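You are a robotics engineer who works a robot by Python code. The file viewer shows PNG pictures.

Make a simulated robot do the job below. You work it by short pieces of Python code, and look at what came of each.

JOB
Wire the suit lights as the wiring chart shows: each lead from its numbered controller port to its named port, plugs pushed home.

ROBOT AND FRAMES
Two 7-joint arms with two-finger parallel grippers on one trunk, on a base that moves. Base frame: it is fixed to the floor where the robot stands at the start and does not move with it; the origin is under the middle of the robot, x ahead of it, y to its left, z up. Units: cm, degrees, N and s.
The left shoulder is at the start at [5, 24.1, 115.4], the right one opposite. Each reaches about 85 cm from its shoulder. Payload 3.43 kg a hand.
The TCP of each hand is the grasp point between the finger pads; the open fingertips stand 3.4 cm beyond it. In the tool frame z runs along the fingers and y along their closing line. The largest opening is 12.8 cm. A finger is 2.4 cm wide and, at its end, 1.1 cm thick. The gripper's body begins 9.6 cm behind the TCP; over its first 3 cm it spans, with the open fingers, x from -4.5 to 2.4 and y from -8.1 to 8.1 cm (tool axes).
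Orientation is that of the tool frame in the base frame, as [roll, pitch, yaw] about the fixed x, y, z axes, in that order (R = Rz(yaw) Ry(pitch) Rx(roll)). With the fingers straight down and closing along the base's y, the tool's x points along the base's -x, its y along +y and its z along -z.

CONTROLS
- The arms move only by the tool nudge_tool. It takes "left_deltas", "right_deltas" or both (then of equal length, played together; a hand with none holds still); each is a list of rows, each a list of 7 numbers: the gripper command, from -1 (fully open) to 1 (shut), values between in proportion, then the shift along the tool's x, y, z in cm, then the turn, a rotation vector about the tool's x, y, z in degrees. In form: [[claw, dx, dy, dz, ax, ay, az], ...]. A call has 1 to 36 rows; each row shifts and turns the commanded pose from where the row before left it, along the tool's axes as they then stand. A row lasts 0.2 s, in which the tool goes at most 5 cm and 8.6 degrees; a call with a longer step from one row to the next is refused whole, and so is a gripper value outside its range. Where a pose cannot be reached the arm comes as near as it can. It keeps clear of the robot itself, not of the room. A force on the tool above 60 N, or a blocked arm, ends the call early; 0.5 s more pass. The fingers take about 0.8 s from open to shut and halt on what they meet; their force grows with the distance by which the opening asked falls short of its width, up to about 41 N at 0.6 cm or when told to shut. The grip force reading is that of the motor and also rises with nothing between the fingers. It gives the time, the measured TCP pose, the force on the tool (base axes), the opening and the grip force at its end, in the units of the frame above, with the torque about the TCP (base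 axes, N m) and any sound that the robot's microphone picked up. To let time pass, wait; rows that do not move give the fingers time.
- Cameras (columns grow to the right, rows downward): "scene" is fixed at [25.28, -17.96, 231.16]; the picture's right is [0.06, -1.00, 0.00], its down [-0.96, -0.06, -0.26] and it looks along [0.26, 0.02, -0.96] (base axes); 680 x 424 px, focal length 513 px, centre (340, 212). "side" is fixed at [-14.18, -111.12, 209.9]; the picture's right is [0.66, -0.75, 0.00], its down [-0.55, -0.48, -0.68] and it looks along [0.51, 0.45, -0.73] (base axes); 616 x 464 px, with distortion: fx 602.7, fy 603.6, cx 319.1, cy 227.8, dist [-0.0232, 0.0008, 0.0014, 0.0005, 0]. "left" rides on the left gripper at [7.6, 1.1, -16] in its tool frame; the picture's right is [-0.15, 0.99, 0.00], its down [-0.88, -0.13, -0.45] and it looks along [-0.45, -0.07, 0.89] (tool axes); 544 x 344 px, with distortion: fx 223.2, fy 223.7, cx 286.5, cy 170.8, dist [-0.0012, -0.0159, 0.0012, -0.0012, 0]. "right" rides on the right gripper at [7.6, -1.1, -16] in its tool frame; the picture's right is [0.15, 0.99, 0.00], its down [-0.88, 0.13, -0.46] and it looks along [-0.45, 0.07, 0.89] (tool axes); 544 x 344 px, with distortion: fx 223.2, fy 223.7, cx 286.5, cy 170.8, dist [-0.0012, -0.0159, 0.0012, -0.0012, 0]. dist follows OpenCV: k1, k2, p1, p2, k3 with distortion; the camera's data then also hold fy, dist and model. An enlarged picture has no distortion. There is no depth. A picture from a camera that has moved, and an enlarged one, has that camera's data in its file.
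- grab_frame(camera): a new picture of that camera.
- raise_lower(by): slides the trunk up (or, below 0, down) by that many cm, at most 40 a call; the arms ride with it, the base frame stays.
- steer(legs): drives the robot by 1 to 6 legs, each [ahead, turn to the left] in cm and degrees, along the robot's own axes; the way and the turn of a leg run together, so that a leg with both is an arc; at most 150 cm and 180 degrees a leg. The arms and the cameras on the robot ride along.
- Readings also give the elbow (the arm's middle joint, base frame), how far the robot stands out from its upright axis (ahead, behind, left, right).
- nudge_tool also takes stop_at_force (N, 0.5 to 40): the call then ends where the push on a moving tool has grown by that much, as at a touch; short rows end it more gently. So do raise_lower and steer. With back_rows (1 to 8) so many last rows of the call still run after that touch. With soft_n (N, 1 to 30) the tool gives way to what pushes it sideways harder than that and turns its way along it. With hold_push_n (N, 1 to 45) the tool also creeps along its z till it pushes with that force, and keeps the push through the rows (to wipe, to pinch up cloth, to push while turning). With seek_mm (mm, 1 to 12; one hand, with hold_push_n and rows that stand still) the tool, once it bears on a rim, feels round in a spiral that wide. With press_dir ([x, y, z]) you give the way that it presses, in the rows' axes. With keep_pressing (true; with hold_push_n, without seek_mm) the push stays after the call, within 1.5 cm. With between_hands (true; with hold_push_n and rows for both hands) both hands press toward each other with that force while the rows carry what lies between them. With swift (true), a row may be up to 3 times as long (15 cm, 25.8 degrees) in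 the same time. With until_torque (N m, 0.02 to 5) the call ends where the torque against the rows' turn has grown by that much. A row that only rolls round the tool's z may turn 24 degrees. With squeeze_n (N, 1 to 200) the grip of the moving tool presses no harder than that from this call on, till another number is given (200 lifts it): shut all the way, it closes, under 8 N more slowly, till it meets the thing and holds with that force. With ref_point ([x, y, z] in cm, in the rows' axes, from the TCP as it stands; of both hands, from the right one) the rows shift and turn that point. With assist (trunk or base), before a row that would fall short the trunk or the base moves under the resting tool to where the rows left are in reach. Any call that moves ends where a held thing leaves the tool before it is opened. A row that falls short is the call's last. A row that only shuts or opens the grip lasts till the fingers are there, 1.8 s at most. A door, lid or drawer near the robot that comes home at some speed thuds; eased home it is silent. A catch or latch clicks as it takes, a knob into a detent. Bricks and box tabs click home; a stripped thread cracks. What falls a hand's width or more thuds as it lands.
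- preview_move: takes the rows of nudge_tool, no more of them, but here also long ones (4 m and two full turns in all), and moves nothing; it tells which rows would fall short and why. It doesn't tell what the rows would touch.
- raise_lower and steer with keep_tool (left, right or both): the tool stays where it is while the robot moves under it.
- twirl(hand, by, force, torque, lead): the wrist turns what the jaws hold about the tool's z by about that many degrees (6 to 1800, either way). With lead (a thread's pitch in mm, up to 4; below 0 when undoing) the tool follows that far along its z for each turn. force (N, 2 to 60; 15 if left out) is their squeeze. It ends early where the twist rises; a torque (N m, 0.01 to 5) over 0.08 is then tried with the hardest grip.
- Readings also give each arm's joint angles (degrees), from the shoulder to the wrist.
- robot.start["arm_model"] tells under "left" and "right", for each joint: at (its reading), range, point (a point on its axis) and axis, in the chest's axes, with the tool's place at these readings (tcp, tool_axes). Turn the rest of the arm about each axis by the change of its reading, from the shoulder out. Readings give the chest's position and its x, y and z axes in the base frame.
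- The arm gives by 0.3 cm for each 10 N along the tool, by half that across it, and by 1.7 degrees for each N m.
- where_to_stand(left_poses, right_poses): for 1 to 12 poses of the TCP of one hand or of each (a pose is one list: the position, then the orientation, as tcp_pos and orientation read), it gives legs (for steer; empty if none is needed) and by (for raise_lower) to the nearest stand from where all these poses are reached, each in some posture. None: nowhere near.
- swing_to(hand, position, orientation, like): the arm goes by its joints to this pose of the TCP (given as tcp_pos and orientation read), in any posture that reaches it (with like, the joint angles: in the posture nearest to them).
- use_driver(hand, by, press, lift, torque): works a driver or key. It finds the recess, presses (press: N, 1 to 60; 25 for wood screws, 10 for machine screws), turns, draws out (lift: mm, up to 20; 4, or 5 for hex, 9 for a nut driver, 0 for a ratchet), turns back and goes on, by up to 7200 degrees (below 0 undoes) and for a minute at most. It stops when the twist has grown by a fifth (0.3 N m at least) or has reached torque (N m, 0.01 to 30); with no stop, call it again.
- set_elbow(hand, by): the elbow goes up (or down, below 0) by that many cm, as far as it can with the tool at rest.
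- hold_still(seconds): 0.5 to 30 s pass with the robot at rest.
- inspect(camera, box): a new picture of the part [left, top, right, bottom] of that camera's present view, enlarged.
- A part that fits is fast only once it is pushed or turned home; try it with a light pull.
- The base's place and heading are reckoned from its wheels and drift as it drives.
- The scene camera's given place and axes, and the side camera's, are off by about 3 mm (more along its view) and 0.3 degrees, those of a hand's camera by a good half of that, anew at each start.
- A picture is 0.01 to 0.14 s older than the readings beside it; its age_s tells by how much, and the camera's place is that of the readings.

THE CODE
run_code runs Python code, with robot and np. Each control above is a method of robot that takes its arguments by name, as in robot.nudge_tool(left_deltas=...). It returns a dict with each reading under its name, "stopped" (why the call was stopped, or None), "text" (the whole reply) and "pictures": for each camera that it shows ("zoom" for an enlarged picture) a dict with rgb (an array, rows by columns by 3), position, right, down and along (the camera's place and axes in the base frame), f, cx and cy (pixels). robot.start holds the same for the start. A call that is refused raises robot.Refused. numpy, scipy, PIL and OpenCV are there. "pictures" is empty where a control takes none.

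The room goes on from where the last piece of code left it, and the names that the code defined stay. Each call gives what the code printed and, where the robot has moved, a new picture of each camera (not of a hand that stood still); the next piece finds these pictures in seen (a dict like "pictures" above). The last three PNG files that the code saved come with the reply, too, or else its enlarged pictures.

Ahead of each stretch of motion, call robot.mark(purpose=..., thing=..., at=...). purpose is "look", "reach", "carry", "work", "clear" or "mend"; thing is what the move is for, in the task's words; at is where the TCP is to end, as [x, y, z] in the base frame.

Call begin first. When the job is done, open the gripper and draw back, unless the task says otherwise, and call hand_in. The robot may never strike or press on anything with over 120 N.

Request:
begin()

```text
The code runs in /workdir/runs/start0.
time_s: 0.0
left_tcp_pos: [36.64, -6.06, 120.31]
left_orientation: [-179.9, 0.2, -179.9]
left_contact_force: [0.8, 0.0, 0.1]
left_moment: [0.02, -0.02, -0.01]
left_grip_width: 12.81
left_grasp_force: 0.1
left_joint angles: [135.3, -1.0, -95.0, 70.1, -45.3, 99.9, -106.9]
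left_elbow: [26.72, 21.67, 137.28]
right_tcp_pos: [25.64, -35.79, 128.12]
right_orientation: [-180.0, 0.0, 179.9]
right_contact_force: [0.4, -0.4, 0.1]
right_moment: [0.0, 0.01, 0.01]
right_grip_width: 12.79
right_grasp_force: 0.0
right_joint angles: [14.9, 134.6, 23.9, 97.2, -35.4, 115.2, -155.7]
right_elbow: [1.16, -45.74, 137.22]
trunk travel left (down, up): [-32.5, 7.6]
robot x, y, heading: [-0.12, -0.46, -0.0]
stands out: [41.3, 28.0, 29.3, 52.9]
chest position: [0.05, 0.01, 115.44]
chest axes: [[1.0, 0.0, 0.0], [0.0, 1.0, 0.0], [0.0, 0.0, 1.0]]
at 0 s; pictures: scene, right, left, side
```

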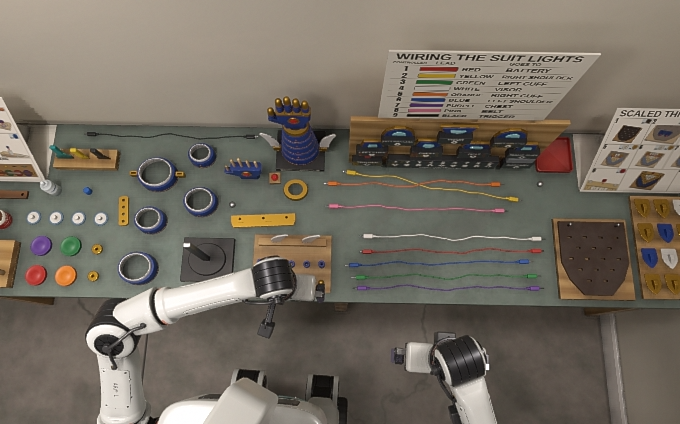

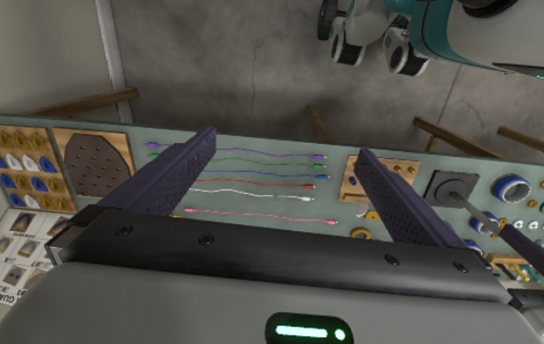

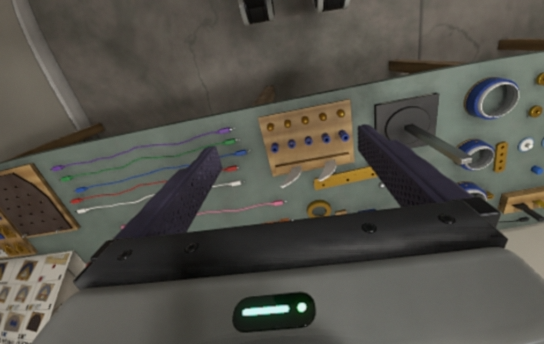

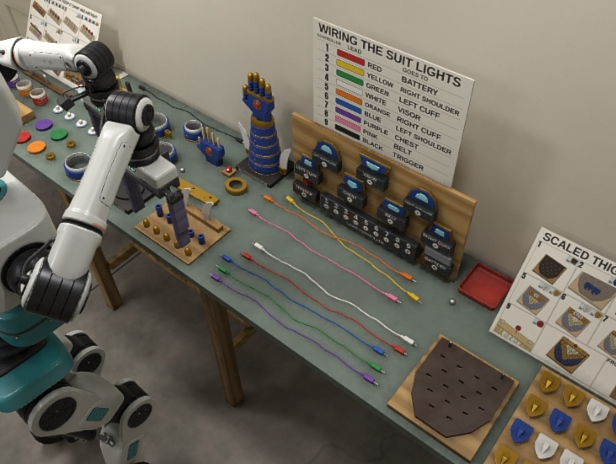

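```python
from PIL import Image
import cv2
def save(p,name):
    Image.fromarray(p['rgb']).save(name)
print(robot.start.keys())
for k,v in robot.start.items():
    if k not in('pictures','text'): print(k,v)
for k,p in robot.start['pictures'].items():
    print(k,{a:b for a,b in p.items() if a!='rgb'},p['rgb'].shape)
r=robot.inspect(camera='side',box=[300,10,490,190]); save(r['pictures']['zoom'],'a.png'); print({a:b for a,b in r['pictures']['zoom'].items() if a!='rgb'},r['pictures']['zoom']['rgb'].shape)
r=robot.inspect(camera='side',box=[280,130,480,290]); save(r['pictures']['zoom'],'b.png')
r=robot.inspect(camera='scene',box=[340,100,570,200]); save(r['pictures']['zoom'],'c.png')
```

```text
dict_keys(['stopped', 'text', 'time_s', 'left_tcp_pos', 'left_orientation', 'left_contact_force', 'left_moment', 'left_grip_width', 'left_grasp_force', 'left_joint angles', 'left_elbow', 'right_tcp_pos', 'right_orientation', 'right_contact_force', 'right_moment', 'right_grip_width', 'right_grasp_force', 'right_joint angles', 'right_elbow', 'trunk travel left (down, up)', 'robot x, y, heading', 'stands out', 'chest position', 'chest axes', 'pictures', 'arm_model'])
stopped None
time_s 0.0
left_tcp_pos [36.64, -6.06, 120.31]
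left_orientation [-179.9, 0.2, -179.9]
left_contact_force [0.8, 0.0, 0.1]
left_moment [0.02, -0.02, -0.01]
left_grip_width 12.81
left_grasp_force 0.1
left_joint angles [135.3, -1.0, -95.0, 70.1, -45.3, 99.9, -106.9]
left_elbow [26.72, 21.67, 137.28]
right_tcp_pos [25.64, -35.79, 128.12]
right_orientation [-180.0, 0.0, 179.9]
right_contact_force [0.4, -0.4, 0.1]
right_moment [0.0, 0.01, 0.01]
right_grip_width 12.79
right_grasp_force 0.0
right_joint angles [14.9, 134.6, 23.9, 97.2, -35.4, 115.2, -155.7]
right_elbow [1.16, -45.74, 137.22]
trunk travel left (down, up) [-32.5, 7.6]
robot x, y, heading [-0.12, -0.46, -0.0]
stands out [41.3, 28.0, 29.3, 52.9]
chest position [0.05, 0.01, 115.44]
chest axes [[1.0, 0.0, 0.0], [0.0, 1.0, 0.0], [0.0, 0.0, 1.0]]
arm_model {'left': {'at': [135.35, -0.95, -95.03, 70.07, -45.25, 99.91, -106.89], 'range': [[-66.0, 170.0], [-23.0, 147.0], [-147.0, 147.0], [2.0, 144.0], [-164.0, 164.0], [-115.0, 115.0], [-172.0, 172.0]], 'point': [[5.0, 17.67, 0.0], [5.0, 24.11, 0.0], [11.54, 23.96, 6.62], [26.89, 21.61, 21.9], [30.93, 13.21, 24.96], [36.79, -6.01, 28.49], [36.79, -6.01, 22.99]], 'axis': [[0.0, -1.0, 0.0], [-0.7114, 0.0, 0.7028], [-0.7027, 0.0166, -0.7113], [0.7097, 0.0877, -0.699], [-0.2872, 0.942, -0.1734], [0.9565, 0.2917, 0.0006], [-0.0009, 0.001, 1.0]], 'slides': [False, False, False, False, False, False, False], 'tcp': [36.81, -6.03, 4.89], 'tool_axes': [[-1.0, -0.0012, -0.0009], [-0.0012, 1.0, -0.001], [0.0009, -0.001, -1.0]]}, 'right': {'at': [14.91, 134.55, 23.95, 97.23, -35.43, 115.16, -155.75], 'range': [[-66.0, 170.0], [-23.0, 147.0], [-147.0, 147.0], [2.0, 144.0], [-164.0, 164.0], [-115.0, 115.0], [-172.0, 172.0]], 'point': [[5.0, -17.68, 0.0], [5.0, -24.12, 0.0], [3.32, -30.74, 6.3], [1.02, -45.64, 22.04], [8.79, -43.41, 27.6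], [25.61, -35.81, 36.28], [25.61, -35.81, 30.78]], 'axis': [[0.0, -1.0, 0.0], [-0.9663, 0.0, -0.2574], [-0.1806, -0.7126, 0.6779], [-0.5598, 0.6411, 0.5249], [0.825, 0.3722, 0.4253], [-0.4113, 0.9115, 0.0003], [0.0, 0.0003, -1.0]], 'slides': [False, False, False, False, False, False, False], 'tcp': [25.62, -35.81, 12.68], 'tool_axes': [[-1.0, -0.0006, 0.0], [-0.0006, 1.0, 0.0003], [0.0, 0.0003, -1.0]]}}
scene {'position': array([ 25.28, -17.96, 231.16]), 'right': array([ 0.0649, -0.9979,  0.    ]), 'down': array([-0.9625, -0.0626, -0.2638]), 'along': array([ 0.2633,  0.0171, -0.9646]), 'f': 512.7, 'cx': 340.0, 'cy': 212.0, 'age_s': 0.017} (424, 680, 3)
right {'position': array([ 18.08, -36.93, 144.09]), 'right': array([-1.474e-01,  9.890e-01, -4.000e-04]), 'down': array([0.8811, 0.1315, 0.4541]), 'along': array([ 0.4492,  0.0666, -0.891 ]), 'f': 223.2, 'cx': 286.5, 'cy': 170.8, 'fy': 223.7, 'dist': array([-0.0012, -0.0159,  0.0012, -0.0012,  0.    ]), 'model': 'radial', 'age_s': 0.034} (344, 544, 3)
left {'position': array([ 29.17,  -5.  , 136.2 ]), 'right': array([ 0.1461,  0.9893, -0.0022]), 'down': array([ 0.8808, -0.1291,  0.4555]), 'along': array([ 0.4504, -0.0685, -0.8902]), 'f': 223.2, 'cx': 286.5, 'cy': 170.8, 'fy': 223.7, 'dist': array([-0.0012, -0.0159,  0.0012, -0.0012,  0.    ]), 'model': 'radial', 'age_s': 0.046} (344, 544, 3)
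side {'position': array([ -14.18, -111.12,  209.9 ]), 'right': array([ 0.659 , -0.7521,  0.    ]), 'down': array([-0.5508, -0.4827, -0.6809]), 'along': array([ 0.5121,  0.4487, -0.7324]), 'f': 602.7, 'cx': 319.1, 'cy': 227.8, 'fy': 603.6, 'dist': array([-0.0232,  0.0008,  0.0014,  0.0005,  0.    ]), 'model': 'radial', 'age_s': 0.027} (464, 616, 3)
{'position': array([ -14.18, -111.12,  209.9 ]), 'right': array([ 0.659 , -0.7521,  0.    ]), 'down': array([-0.5508, -0.4827, -0.6809]), 'along': array([ 0.5121,  0.4487, -0.7324]), 'f': 1537.0, 'cx': 113.4, 'cy': 558.2, 'age_s': 0.027} (462, 616, 3)
at 0 s; pictures: a.png, b.png, c.png
```

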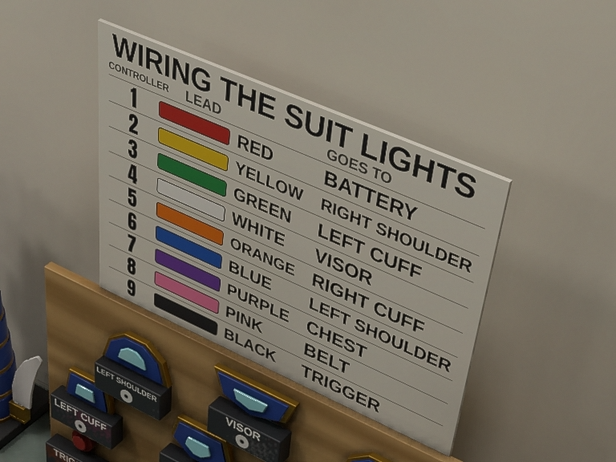

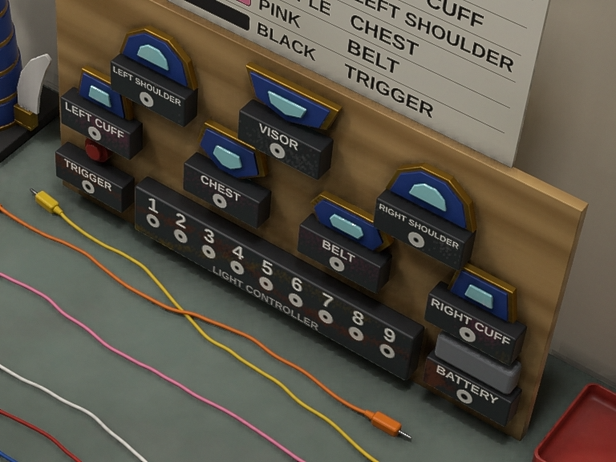

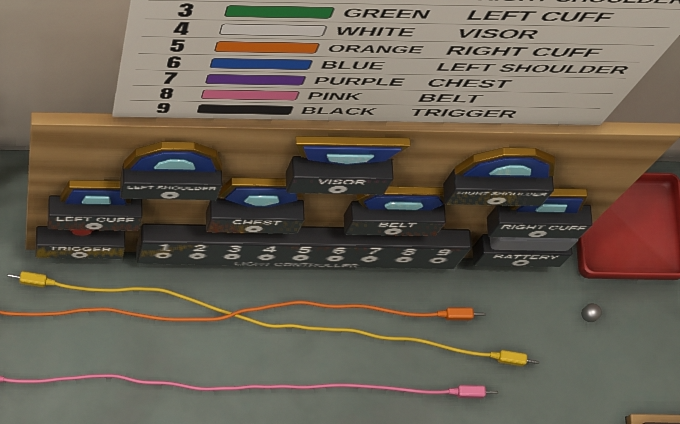

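```python
Z={}
def insp(cam,box,name):
    r=robot.inspect(camera=cam,box=box); p=r['pictures']['zoom']; Z[name]=p; save(p,name+'.png'); return p
insp('scene',[315,160,435,300],'sL'); insp('scene',[460,160,580,300],'sR'); insp('scene',[70,90,290,200],'sB')
```

```text
at 0 s; pictures: sL.png, sR.png, sB.png
```

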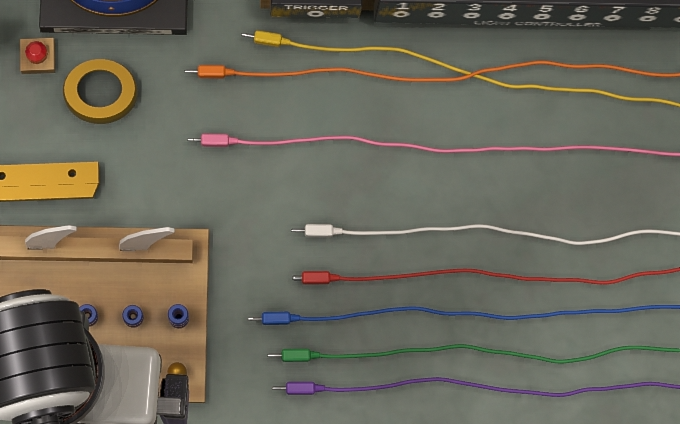

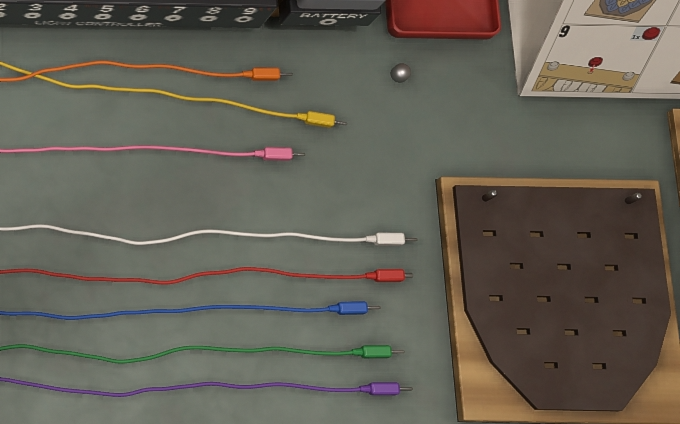

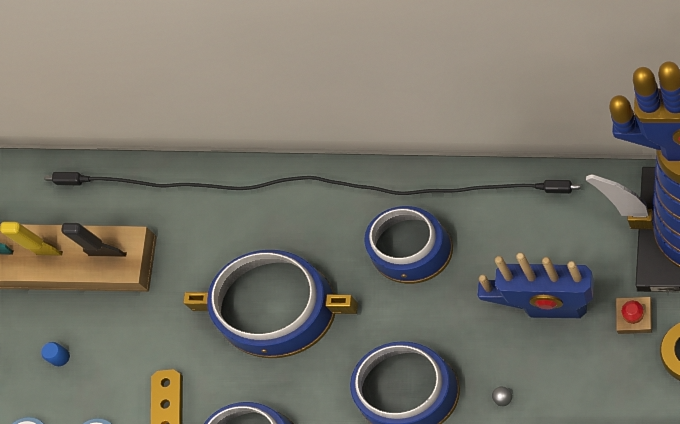

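```python
def ray(p,u,v):
    x=(u-p['cx'])/p['f']; y=(v-p['cy'])/p.get('fy',p['f'])
    if 'dist' in p:
        K=np.array([[p['f'],0,p['cx']],[0,p['fy'],p['cy']],[0,0,1]])
        q=cv2.undistortPoints(np.array([[[u,v]]],float),K,np.array(p['dist']))[0,0]; x,y=q
    d=np.array(p['along'])+x*np.array(p['right'])+y*np.array(p['down'])
    return np.array(p['position'],float),d/np.linalg.norm(d)
def tri(*obs):
    A=np.zeros((3,3));b=np.zeros(3);R=[]
    for p,u,v in obs:
        o,d=ray(p,u,v);M=np.eye(3)-np.outer(d,d);A+=M;b+=M@o;R.append((o,M))
    X=np.linalg.solve(A,b)
    return X,[round(float(np.linalg.norm(M@(X-o))),3) for o,M in R]
def onz(p,u,v,z):
    o,d=ray(p,u,v);return o+d*(z-o[2])/d[2]
def proj(p,X):
    d=np.array(X,float)-np.array(p['position']);z=d@p['along'];x=d@p['right']/z;y=d@p['down']/z
    if 'dist' in p:
        k1,k2,p1,p2,k3=p['dist'];r2=x*x+y*y;s=1+k1*r2+k2*r2*r2+k3*r2**3
        x,y=x*s+2*p1*x*y+p2*(r2+2*x*x),y*s+p1*(r2+2*y*y)+2*p2*x*y
    return np.array([p['cx']+p['f']*x,p['cy']+p.get('fy',p['f'])*y])
insp('scene',[345,120,458,190],'s1'); insp('scene',[440,120,553,190],'s2'); insp('side',[285,140,387,232],'d1')
```

```text
at 0 s; pictures: s1.png, s2.png, d1.png
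```

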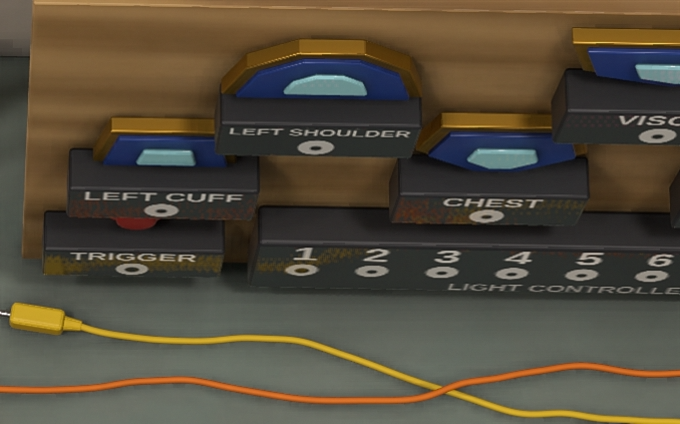

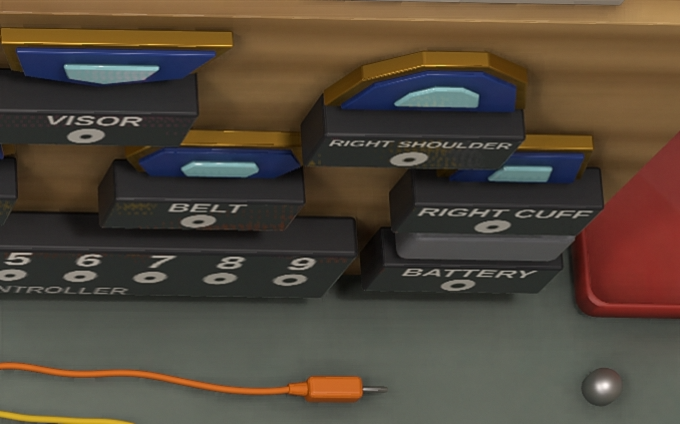

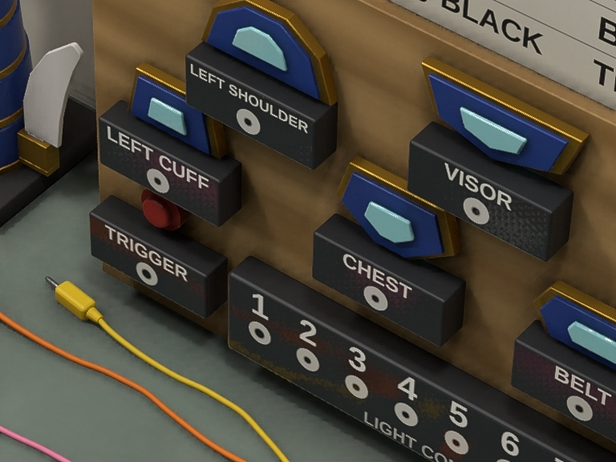

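```python
insp('side',[365,185,467,277],'d2'); insp('side',[195,185,315,295],'d3'); insp('side',[340,270,440,395],'d4')
```

```text
at 0 s; pictures: d2.png, d3.png, d4.png
```

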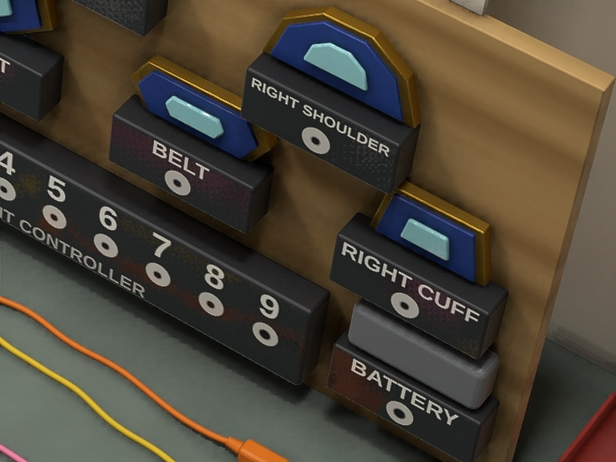

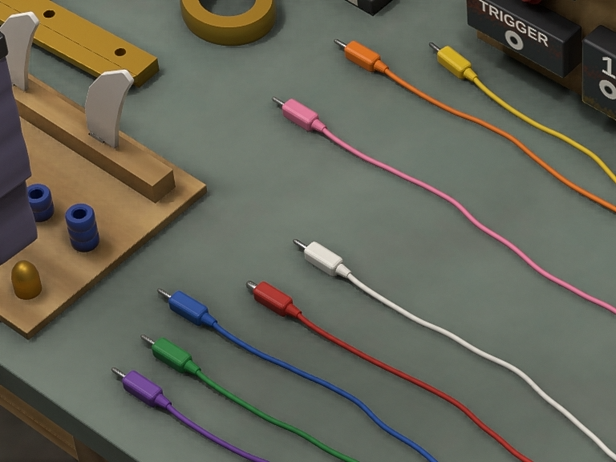

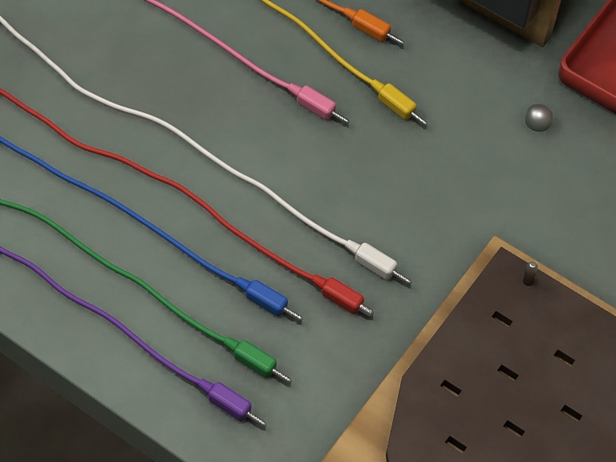

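```python
def ringc(p,u,v,rx=20,ry=16,th=None):
    im=p['rgb'].astype(float).mean(2)
    u0,v0=int(u-rx),int(v-ry); u0=max(u0,0); sub=im[v0:int(v+ry)+1,u0:int(u+rx)+1]
    t=th or (np.percentile(sub,97)+np.percentile(sub,15))/2
    m=(sub>t).astype(np.uint8)
    cs,_=cv2.findContours(m,cv2.RETR_EXTERNAL,cv2.CHAIN_APPROX_NONE)
    best=None
    for c in cs:
        if len(c)<8: continue
        M=cv2.moments(c)
        if M['m00']<5: continue
        cu,cv_=M['m10']/M['m00']+u0,M['m01']/M['m00']+v0
        d=np.hypot(cu-u,cv_-v)
        if best is None or d<best[0]: best=(d,cu,cv_,M['m00'])
    return best[1:]
obs={'TRIGGER':[('s1',131,269),('d1',147,274)],'LCUFF':[('s1',160,211),('d1',158,181)],'LSH':[('s1',315,147),('d1',248,121)],
'CHEST':[('s1',486,216),('d1',375,298)],'VISOR':[('s1',657,135),('d1',476,210)],'BELT':[('s2',197,221),('d2',177,183)],
'RSH':[('s2',408,159),('d2',315,140)],'RCUFF':[('s2',492,227),('d2',404,305)],'BATTERY':[('s2',457,285),('d2',399,413)],
'1':[('s1',301,270),('d1',259,333)],'2':[('s1',371,271),('d1',307,359)],'3':[('s1',441,272),('d1',356,387)],'4':[('s1',511,274),('d1',406,413)],'5':[('s1',581,275),('d1',456,442)],
'6':[('s2',79,276),('d2',105,245)],'7':[('s2',149,278),('d2',157,274)],'8':[('s2',219,279),('d2',211,304)],'9':[('s2',289,280),('d2',265,334)]}
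PORT0={}
for k,o in obs.items():
    oo=[]
    for n,u,v in o:
        cu,cv_,a=ringc(Z[n],u,v,rx=21,ry=9 if n[0]=='s' else 17); oo.append((Z[n],cu,cv_))
    X,e=tri(*oo); PORT0[k]=X; print(k,X.round(2),e,[(round(a[1],1),round(a[2],1)) for a in oo])
pl={'yelL':[('sL',267,38),('d3',455,62)],'orL':[('sL',211,71),('d3',363,56)],'pinkL':[('sL',214,139),('d3',299,113)],'whL':[('sL',318,230),('d3',322,258)],
'redL':[('sL',315,277),('d3',273,297)],'blL':[('sL',275,318),('d3',187,307)],'grL':[('sL',295,355),('d3',171,354)],'puL':[('sL',299,388),('d3',142,387)],
'orR':[('sR',266,73),('d4',371,24)],'yelR':[('sR',320,119),('d4',397,101)],'pinkR':[('sR',278,153),('d4',316,102)],'whR':[('sR',390,238),('d4',376,260)],
'redR':[('sR',389,275),('d4',342,295)],'blR':[('sR',352,308),('d4',266,298)],'grR':[('sR',376,351),('d4',255,358)],'puR':[('sR',384,388),('d4',230,401)]}
for k,o in pl.items():
    X,e=tri(*[(Z[n],u,v) for n,u,v in o]); print(k,X.round(2),e)
```

```text
TRIGGER [ 80.37 -22.44  85.25] [0.168, 0.168] [(131.4, 268.8), (146.4, 273.3)]
LCUFF [ 80.43 -23.44  93.22] [0.169, 0.169] [(160.9, 210.0), (157.5, 180.4)]
LSH [ 80.72 -29.96 101.22] [0.156, 0.156] [(315.3, 147.1), (248.0, 121.2)]
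CHEST [ 81.11 -38.95  93.32] [0.154, 0.154] [(486.1, 215.8), (375.2, 297.7)]
VISOR [ 81.39 -44.95 103.3 ] [0.146, 0.146] [(657.0, 135.5), (475.8, 210.4)]
BELT [ 81.71 -52.43  93.39] [0.147, 0.147] [(197.8, 220.8), (177.1, 182.3)]
RSH [ 82.04 -59.93 101.41] [0.143, 0.143] [(408.7, 158.7), (315.4, 140.0)]
RCUFF [ 82.33 -66.4   93.48] [0.137, 0.137] [(492.1, 226.1), (404.5, 305.0)]
BATTERY [ 82.36 -67.38  85.54] [0.134, 0.134] [(457.5, 284.8), (399.2, 412.6)]
1 [ 80.76 -30.93  85.58] [0.162, 0.162] [(301.2, 269.5), (259.3, 332.5)]
2 [ 80.91 -34.44  85.62] [0.159, 0.159] [(371.4, 270.8), (307.3, 359.2)]
3 [ 81.06 -37.96  85.66] [0.16, 0.16] [(441.6, 272.0), (356.1, 386.3)]
4 [ 81.23 -41.45  85.66] [0.156, 0.156] [(511.5, 273.2), (405.8, 413.9)]
5 [ 81.38 -44.94  85.68] [0.147, 0.147] [(581.1, 274.6), (456.1, 442.0)]
6 [ 81.53 -48.44  85.7 ] [0.147, 0.147] [(79.5, 275.8), (105.4, 245.1)]
7 [ 81.69 -51.93  85.73] [0.147, 0.147] [(149.6, 277.0), (157.6, 274.1)]
8 [ 81.85 -55.42  85.75] [0.144, 0.144] [(219.5, 278.2), (210.7, 303.6)]
9 [ 81.99 -58.92  85.78] [0.138, 0.138] [(289.6, 279.6), (264.8, 333.7)]
yelL [ 79.01 -17.79  81.01] [0.142, 0.142]
orL [ 75.09 -12.3   80.97] [0.156, 0.156]
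pinkL [ 67.85 -13.09  81.14] [0.183, 0.183]
whL [ 59.23 -24.01  81.09] [0.14, 0.14]
redL [ 54.57 -23.99  81.09] [0.064, 0.064]
blL [ 50.25 -20.3   81.05] [0.088, 0.088]
grL [ 46.8  -22.46  81.04] [0.056, 0.056]
puL [ 43.69 -23.03  81.  ] [0.016, 0.016]
orR [ 77.92 -62.3   81.57] [0.165, 0.165]
yelR [ 73.47 -67.7   81.47] [0.117, 0.117]
pinkR [ 69.62 -63.42  81.46] [0.132, 0.132]
whR [ 61.63 -74.27  81.55] [0.094, 0.094]
redR [ 57.97 -74.11  81.44] [0.058, 0.058]
blR [ 54.48 -70.43  81.37] [0.04, 0.04]
grR [ 50.43 -72.62  81.4 ] [0.027, 0.027]
puR [ 46.92 -73.29  81.37] [0.01, 0.01]
at 0 s; pictures: none, as the robot has not moved
```

```python
insp('side',[105,60,275,190],'d5'); insp('side',[90,120,230,270],'d6'); insp('scene',[225,250,345,345],'s3')
for u,v in [(66,178),(558,186),(50,149),(300,153),(640,158)]:
    print((u,v),onz(Z['sB'],u,v,80.8).round(1))
S=robot.start['pictures']['scene']
for u,v in [(0,295),(300,302),(600,307),(680,308)]:
    print((u,v),onz(S,u,v,80.5).round(1))
```

```text
(66, 178) [86.8 65.1 80.8]
(558, 186) [89.2 14.6 80.8]
(50, 149) [89.9 67.4 80.8]
(300, 153) [91.1 41.5 80.8]
(640, 158) [92.8  6.5 80.8]
(0, 295) [34.9 82.1 80.5]
(300, 302) [38.6 -5.4 80.5]
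(600, 307) [ 42.8 -92.4  80.5]
(680, 308) [  44.  -115.5   80.5]
at 0 s; pictures: d5.png, d6.png, s3.png
```

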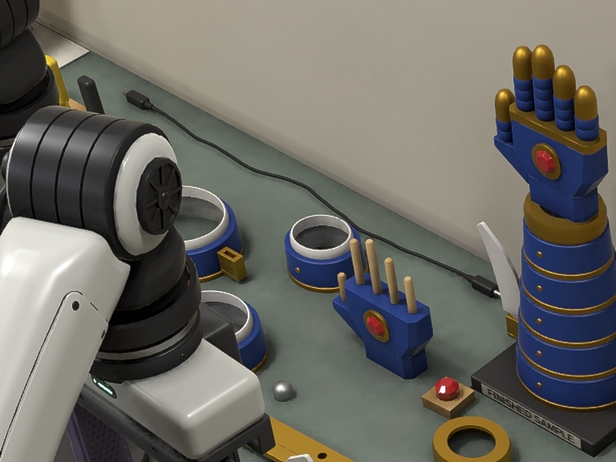

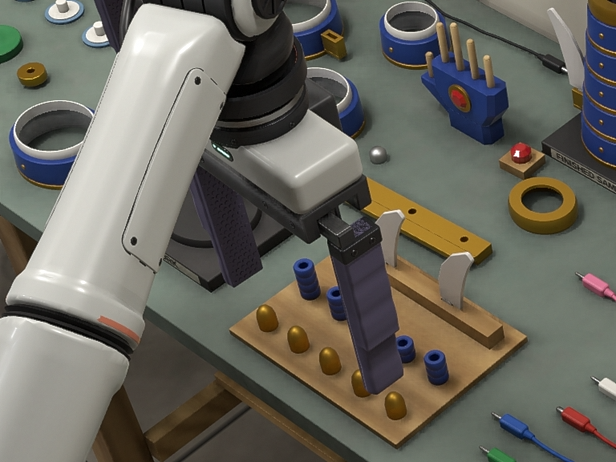

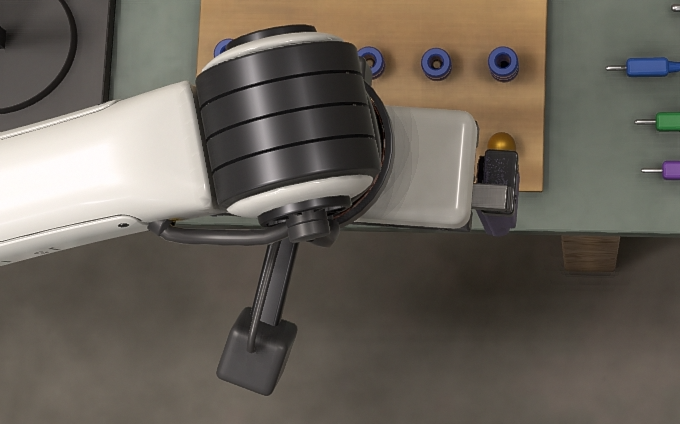

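```python
insp('side',[430,150,560,300],'d7'); insp('scene',[380,40,640,200],'s4'); insp('side',[0,230,330,464],'d8')
D=robot.start['pictures']['side']
print(tri((S,389,51),(D,314,17)),tri((S,601,54),(D,474,80)))
print(tri((S,352,116),(D,293,113)),tri((S,571,121),(D,478,199)))
```

```text
(array([ 83.64978377, -23.9104019 , 140.98440744]), [0.095, 0.095]) (array([ 85.37615577, -65.77676867, 141.31080365]), [0.204, 0.204])
(array([ 83.15982191, -16.9966613 , 110.92457321]), [0.583, 0.583]) (array([ 85.60357459, -72.80461773, 111.80930201]), [0.065, 0.065])
at 0 s; pictures: d7.png, s4.png, d8.png
```

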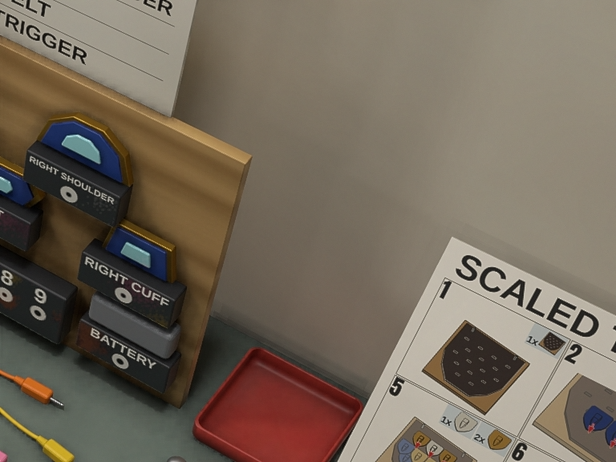

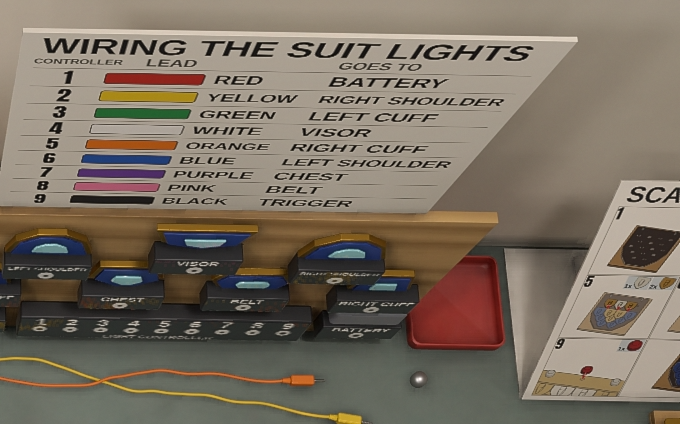

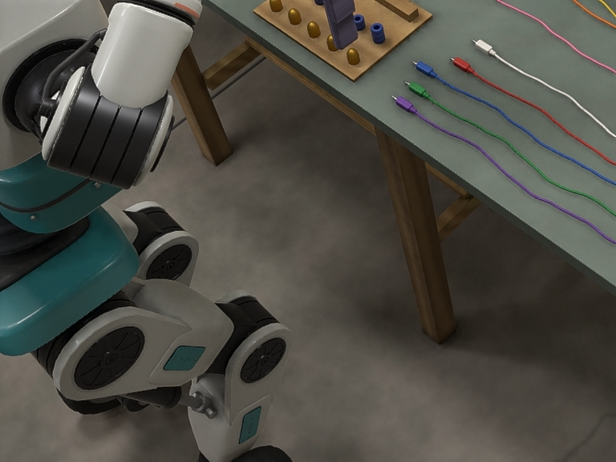

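```python
for u,v in [(440,343),(425,333),(456,335),(218,166),(232,153)]:
    print('foot',onz(Z['d8'],u,v,0).round(1))
for u,v in [(341,310),(598,312),(40,303)]:
    print('sc',onz(S,u,v,0).round(1),onz(S,u,v,70).round(1))
R0=robot.start['pictures']['right'];L0=robot.start['pictures']['left']
for u,v in [(312,108),(135,93),(418,122),(500,130),(345,62),(408,75)]:
    print('rc',(u,v),onz(R0,u,v,0).round(1))
print(tri((S,320,376),(Z['d8'],285,330)))
print(tri((S,248,372),(Z['d8'],195,235)))
insp('right',[230,0,544,180],'r0'); insp('scene',[150,280,420,424],'s5'); insp('right',[0,0,230,180],'r1')
```

```text
foot [ 43.4 -18.9   0. ]
foot [ 42.9 -15.    0. ]
foot [ 46.8 -20.    0. ]
foot [39.9 50.7  0. ]
foot [44.2 51.3  0. ]
sc [ 43.4 -17.2   0. ] [ 37.9 -17.5  70. ]
sc [  49.9 -131.1    0. ] [ 42.4 -96.8  70. ]
sc [ 37.7 116.9   0. ] [34. 76. 70.]
rc (312, 108) [ 44.2 -16.7   0. ]
rc (135, 93) [  51.2 -126.7    0. ]
rc (418, 122) [42.5 53.8  0. ]
rc (500, 130) [ 38.8 111.8   0. ]
rc (345, 62) [15.5 -2.9  0. ]
rc (408, 75) [16.5 36.3  0. ]
(array([ 17.40565646, -11.61696021,  33.74635469]), [1.08, 1.08])
(array([17.55670721, 14.37213904, 35.89304545]), [1.485, 1.485])
at 0 s; pictures: r0.png, s5.png, r1.png
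```

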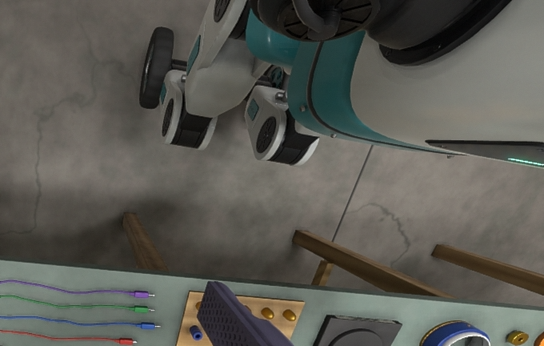

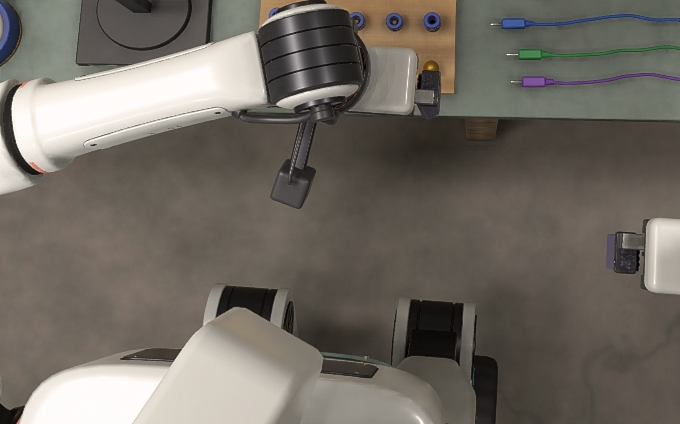

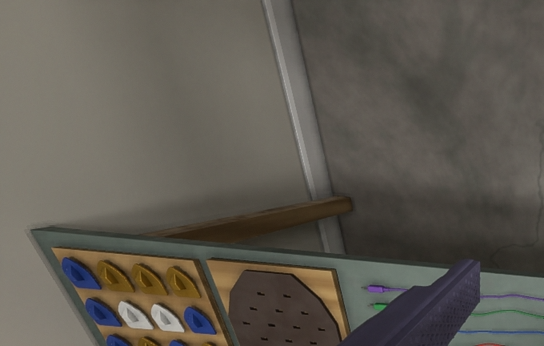

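```python
from scipy.spatial.transform import Rotation as Rot, Slerp
from scipy.optimize import least_squares
AM=robot.start['arm_model']
def Rof(o): return Rot.from_euler('xyz',o,degrees=True).as_matrix()
def oof(R): return Rot.from_matrix(R).as_euler('xyz',degrees=True)
def Rz(a): return Rot.from_euler('z',a,degrees=True).as_matrix()
def Ry(a): return Rot.from_euler('y',a,degrees=True).as_matrix()
def Rx(a): return Rot.from_euler('x',a,degrees=True).as_matrix()
def fk(h,q,pts=False):
    m=AM[h];R=np.eye(3);t=np.zeros(3);P=[]
    for i in range(7):
        p=np.array(m['point'][i]);a=np.array(m['axis'][i]);a=a/np.linalg.norm(a)
        P.append(R@p+t)
        Ri=Rot.from_rotvec(a*np.radians(q[i]-m['at'][i])).as_matrix()
        t=t+R@(p-Ri@p);R=R@Ri
    out=(R@np.array(m['tcp'])+t,R@np.array(m['tool_axes']).T)
    return out+(np.array(P),) if pts else out
def boxpts(x0,x1,y0,y1,z0,z1):
    return np.array([[x,y,z] for x in(x0,x1) for y in(y0,y1) for z in(z0,z1)])
EDG=[(i,j) for i in range(8) for j in range(i) if bin(i^j).count('1')==1]
def drawbox(im,p,P,col):
    q=[proj(p,x) for x in P]
    for i,j in EDG: cv2.line(im,tuple(int(round(a)) for a in q[i]),tuple(int(round(a)) for a in q[j]),col,1,cv2.LINE_AA)
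st=robot.start
insp('scene',[385,310,498,381],'s6'); insp('side',[115,150,217,252],'d9')
outs=[]
for n,h in(('s3','left'),('d9','left'),('s6','right')):
    im=Z[n]['rgb'].copy();R=Rof(st[h+'_orientation']);t=np.array(st[h+'_tcp_pos'])
    for b,c in(((-4.5,2.4,-6.1,6.1,-12.6,-9.6),(255,0,0)),((-1.2,1.2,6.4,7.5,-9.6,3.4),(0,255,0)),((-1.2,1.2,-7.5,-6.4,-9.6,3.4),(0,255,0))):
        drawbox(im,Z[n],boxpts(*b)@R.T+t,c)
    Image.fromarray(im).resize((im.shape[1]*3//2,im.shape[0]*3//2)).save('o_'+n+'.png')
```

```text
at 0 s; pictures: o_s3.png, o_d9.png, o_s6.png
```

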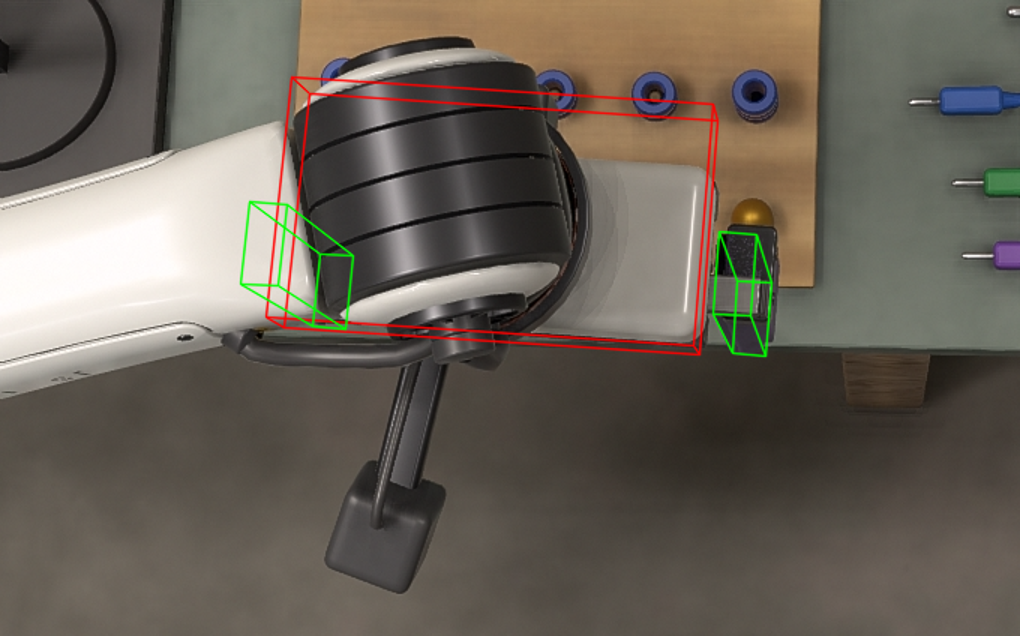

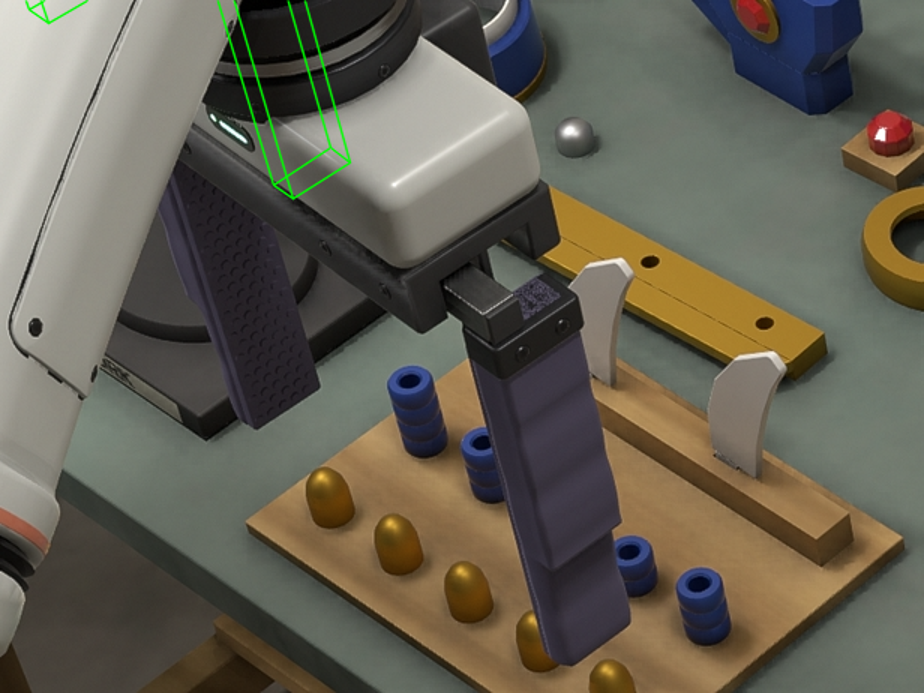

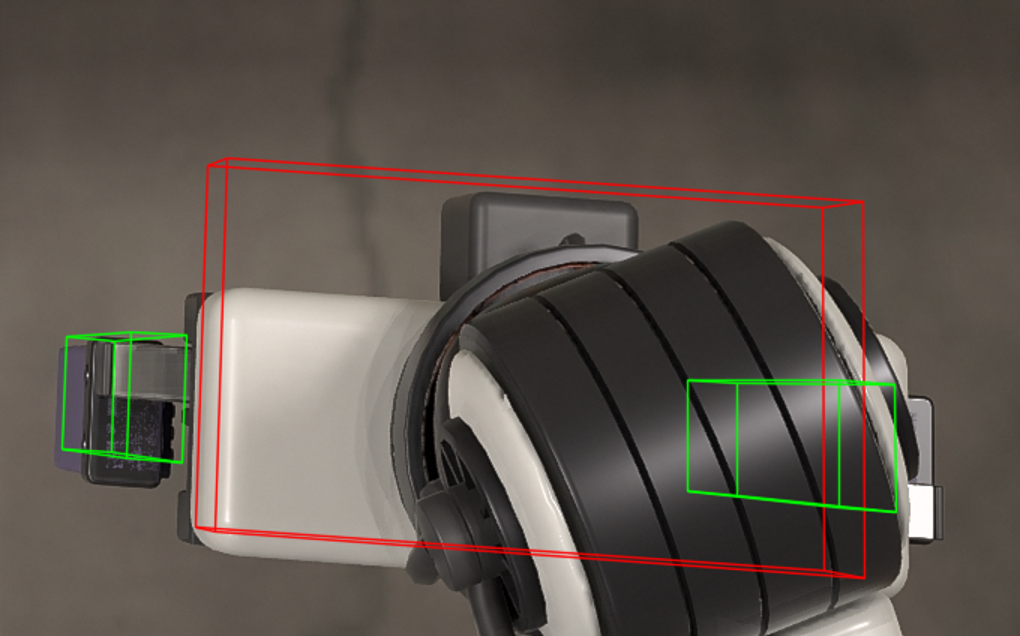

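```python
n,h='d9','right'
im=Z[n]['rgb'].copy();R=Rof(st[h+'_orientation']);t=np.array(st[h+'_tcp_pos'])
for b,c in(((-2.4,2.4,-6.2,6.2,-14,-9.6),(255,0,0)),((-1.2,1.2,6.4,7.5,-9.6,3.4),(0,255,0)),((-1.2,1.2,-7.5,-6.4,-9.6,3.4),(0,255,0))):
    drawbox(im,Z[n],boxpts(*b)@R.T+t,c)
Image.fromarray(im).resize((im.shape[1]*2,im.shape[0]*2)).save('o_'+n+'.png')
R0=Rof([180,0,180])
def Rtool(az,th):  # az: azimuth of the pin; th: lean back from the vertical
    return Rz(az)@Ry(-th)@R0
print(Rtool(0,40).round(2))
def ik(h,p,R,chest=np.array([19,-44.5,115.4]),hd=2.5,elb=None,q0=None):
    C=Rz(hd);pc=C.T@(np.array(p)-chest);Rc=C.T@R
    rg=np.array(AM[h]['range']);sg=1 if h=='left' else -1
    def f(q):
        a,B,P=fk(h,q,True)
        r=[*(a-pc),*(30*Rot.from_matrix(B@Rc.T).as_rotvec())]
        r+=list(0.15*((q-rg.mean(1))/(rg[:,1]-rg[:,0])*2)**5)
        return r
    if q0 is None: q0=np.array([60,60,-40*sg,70,0,50,-120.])
    s=least_squares(f,np.clip(q0,rg[:,0]+1,rg[:,1]-1),bounds=(rg[:,0],rg[:,1]))
    a,B,P=fk(h,s.x,True)
    return s.x,np.linalg.norm(s.fun[:6]),P@C.T+chest
def tcp_for(g,R,ext=2.2): return np.array(g)-R[:,2]*ext
for h,g,az in [('left',(75.1,-12.3,81),70),('right',(77.9,-62.3,81),-65),('left',(67.9,-13,81),92),('right',(69.6,-63.4,81),-88),('left',(43.7,-23,81),92),('right',(46.9,-73.3,81),-88),
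  ('left',(79,-22.4,85.3),2.5),('left',(80,-45,85.3),2.5),('left',(80,-52.4,93.3),2.5),('left',(79,-30,101.3),2.5),('right',(80,-45,103.3),2.5),('right',(81,-67.4,85.3),2.5),('right',(79.5,-38,85.3),2.5)]:
    R=Rtool(az,40);q,e,P=ik(h,tcp_for(g,R),R);print(h,g,q.round(0),round(e,2),'elbow',P[3].round(0),'wrist',P[5].round(0))
```

```text
[[-0.77  0.    0.64]
 [ 0.    1.    0.  ]
 [-0.64  0.   -0.77]]
left (75.1, -12.3, 81) [  88.   25. -115.   80. -120.   89.  -50.] 0.0 elbow [ 51.  -8. 114.] wrist [ 69. -28. 101.]
right (77.9, -62.3, 81) [  38.  -15.  -17.   69.  138.  104. -103.] 0.0 elbow [ 44. -59.  93.] wrist [ 71. -47. 101.]
left (67.9, -13, 81) [  92.   22. -121.   82. -104.   96.  -28.] 0.0 elbow [ 52.  -9. 115.] wrist [ 68. -30. 101.]
right (69.6, -63.4, 81) [ 33. -22.  -9.  74. 123. 115. -92.] 0.0 elbow [ 42. -56.  92.] wrist [ 69. -47. 101.]
left (43.7, -23, 81) [-66. 147.  48. 140. -92.  83.   9.] 10.67 elbow [ 47.  -3. 125.] wrist [ 45. -28. 108.]
right (46.9, -73.3, 81) [ -13.  -19.  -16.  132.  110.  113. -112.] 0.0 elbow [ 20. -58.  87.] wrist [ 46. -57. 101.]
left (79, -22.4, 85.3) [  86.   43. -103.  103. -138.   60. -102.] 0.0 elbow [ 46.   1. 113.] wrist [ 62. -23. 105.]
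left (80, -45, 85.3) [  90.    3. -109.   81. -130.   67.  -87.] 0.0 elbow [ 54. -19. 115.] wrist [ 63. -46. 105.]
left (80, -52.4, 93.3) [  95.   -8. -101.   70. -122.   74.  -94.] 0.0 elbow [ 54. -25. 118.] wrist [ 63. -53. 113.]
left (79, -30, 101.3) [ 107.   32. -100.  103. -115.   73. -104.] 0.0 elbow [ 48.  -4. 123.] wrist [ 62. -31. 121.]
right (80, -45, 103.3) [ 110.   17. -101.   92. -110.   74. -100.] 0.0 elbow [ 54. -74. 125.] wrist [ 63. -46. 123.]
right (81, -67.4, 85.3) [  83.   53.  -99.  104. -136.   56. -111.] 0.0 elbow [ 46. -91. 112.] wrist [ 64. -68. 105.]
right (79.5, -38, 85.3) [  90.    2. -109.   80. -130.   68.  -87.] 0.0 elbow [ 56. -66. 115.] wrist [ 63. -39. 105.]
at 0 s; pictures: o_d9.png
```

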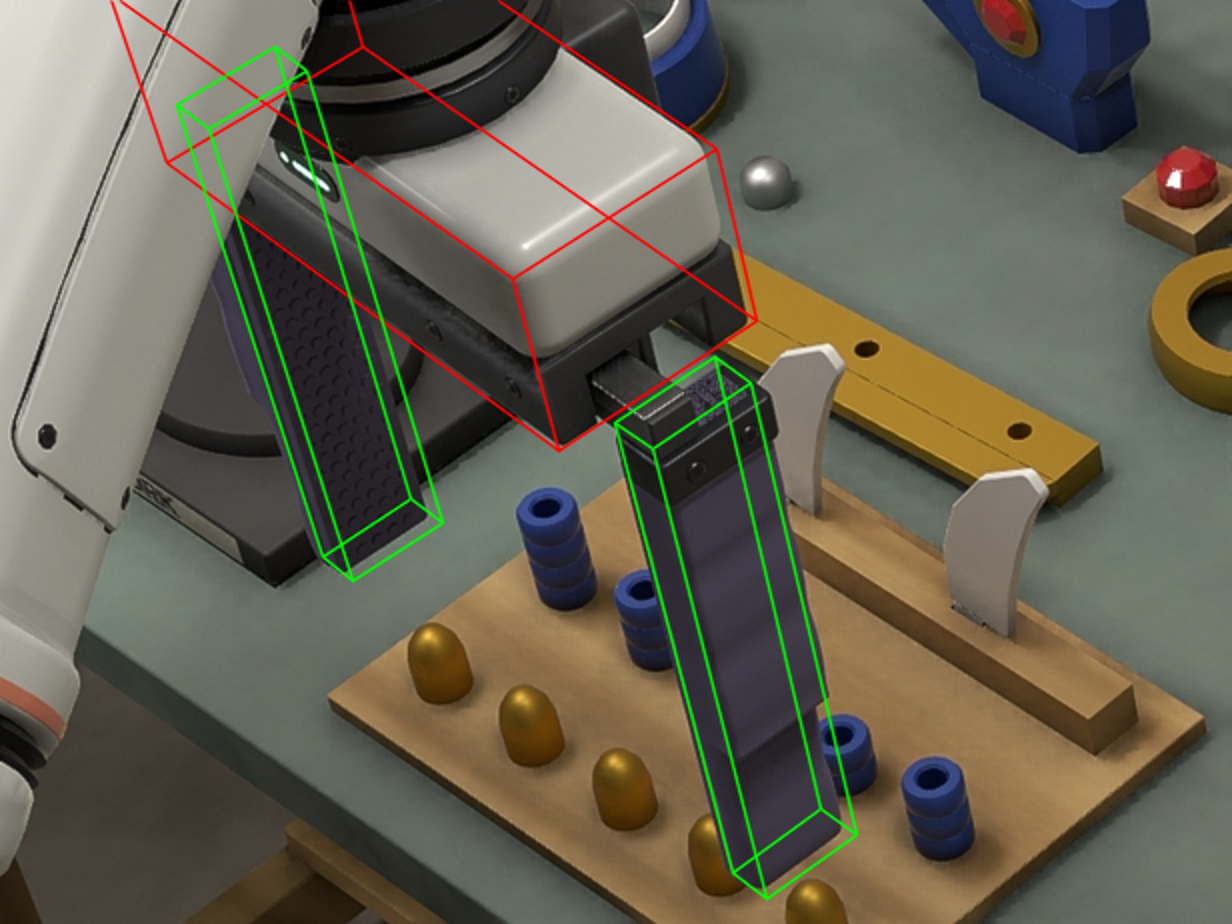

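```python
QN=np.array([88,25,-115,85,-110,88,-55.])
def rep(chest,th):
  print('chest',chest,'th',th)
  for h,g,az in [('left',(75.1,-12.3,81),70),('right',(77.9,-62.3,81),-65),('left',(67.9,-13,81),92),('right',(69.6,-63.4,81),-88),('left',(59.2,-24,81),92),('right',(61.6,-74.3,81),-88),('left',(43.7,-23,81),92),('right',(46.9,-73.3,81),-88),
   ('left',(79,-22.4,85.3),2.5),('left',(80,-52.4,93.3),2.5),('right',(80,-45,103.3),2.5),('right',(81,-67.4,85.3),2.5)]:
    R=Rtool(az,th);q,e,P=ik(h,tcp_for(g,R),R,chest=np.array(chest),q0=QN);print(' ',h,g,q.round(0),round(e,2),'elbow',P[3].round(0),'wrist',P[5].round(0))
rep([17,-44.5,115.4],35);rep([17,-44.5,108],35)
```

```text
chest [17, -44.5, 115.4] th 35
  left (75.1, -12.3, 81) [  87.   25. -111.   74. -117.   86.  -57.] 0.0 elbow [ 49.  -8. 113.] wrist [ 70. -26. 102.]
  right (77.9, -62.3, 81) [  87.   10. -112.   63. -113.   88.  -54.] 0.0 elbow [ 54. -71. 113.] wrist [ 72. -49. 102.]
  left (67.9, -13, 81) [  91.   24. -117.   78. -104.   93.  -33.] 0.0 elbow [ 50.  -8. 115.] wrist [ 68. -28. 102.]
  right (69.6, -63.4, 81) [  91.   11. -118.   71.  -97.   94.  -28.] 0.0 elbow [ 54. -71. 115.] wrist [ 69. -49. 102.]
  left (59.2, -24, 81) [  95.   12. -121.   93.  -93.   94.  -11.] 0.0 elbow [ 51. -14. 117.] wrist [ 60. -39. 102.]
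  right (61.6, -74.3, 81) [  94.   35. -120.  103. -105.   95.  -20.] 0.0 elbow [ 50. -84. 116.] wrist [ 61. -60. 102.]
  left (43.7, -23, 81) [  97.   14. -125.  124.  -92.   92.   19.] 0.0 elbow [ 51. -13. 118.] wrist [ 44. -38. 102.]
  right (46.9, -73.3, 81) [  95.   37. -127.  132. -106.   97.    8.] 0.0 elbow [ 49. -85. 117.] wrist [ 46. -59. 102.]
  left (79, -22.4, 85.3) [  87.   40. -102.   95. -127.   60. -111.] 0.0 elbow [ 45.  -1. 114.] wrist [ 64. -23. 106.]
  left (80, -52.4, 93.3) [  93.  -11.  -98.   59. -117.   74. -105.] 0.0 elbow [ 51. -26. 117.] wrist [ 65. -53. 114.]
  right (80, -45, 103.3) [ 109.   14. -100.   82. -104.   75. -109.] 0.0 elbow [ 52. -73. 125.] wrist [ 65. -46. 124.]
  right (81, -67.4, 85.3) [  86.   48. -100.   95. -125.   56. -119.] 0.0 elbow [ 46. -89. 113.] wrist [ 66. -68. 106.]
chest [17, -44.5, 108] th 35
  left (75.1, -12.3, 81) [  97.   26. -113.   78. -110.   90.  -59.] 0.0 elbow [ 49.  -7. 111.] wrist [ 70. -26. 102.]
  right (77.9, -62.3, 81) [  97.   11. -114.   68. -104.   91.  -55.] 0.0 elbow [ 54. -71. 111.] wrist [ 72. -49. 102.]
  left (67.9, -13, 81) [ 102.   24. -120.   83.  -95.   96.  -35.] 0.0 elbow [ 49.  -8. 113.] wrist [ 68. -28. 102.]
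  right (69.6, -63.4, 81) [ 103.   11. -121.   76.  -88.   96.  -30.] 0.0 elbow [ 53. -72. 114.] wrist [ 69. -49. 102.]
  left (59.2, -24, 81) [ 108.   12. -123.   97.  -82.   94.  -13.] 0.0 elbow [ 50. -14. 116.] wrist [ 60. -39. 102.]
  right (61.6, -74.3, 81) [ 108.   36. -123.  107.  -96.   97.  -22.] 0.0 elbow [ 49. -84. 115.] wrist [ 61. -60. 102.]
  left (43.7, -23, 81) [ 112.   14. -122.  129.  -78.   90.   15.] 0.0 elbow [ 49. -13. 119.] wrist [ 44. -38. 102.]
  right (46.9, -73.3, 81) [ 112.   38. -127.  137.  -91.   97.    5.] 0.0 elbow [ 48. -85. 116.] wrist [ 46. -59. 102.]
  left (79, -22.4, 85.3) [  95.   41.  -99.   97. -119.   66. -116.] 0.0 elbow [ 45.  -0. 110.] wrist [ 64. -23. 106.]
  left (80, -52.4, 93.3) [ 102.  -11.  -96.   57. -109.   77. -109.] 0.0 elbow [ 51. -27. 114.] wrist [ 65. -53. 114.]
  right (80, -45, 103.3) [ 117.   12.  -99.   76.  -95.   78. -116.] 0.0 elbow [ 51. -72. 121.] wrist [ 65. -46. 124.]
  right (81, -67.4, 85.3) [  94.   50.  -98.   98. -117.   63. -124.] 0.0 elbow [ 46. -90. 109.] wrist [ 66. -68. 106.]
at 0 s; pictures: none, as the robot has not moved
```

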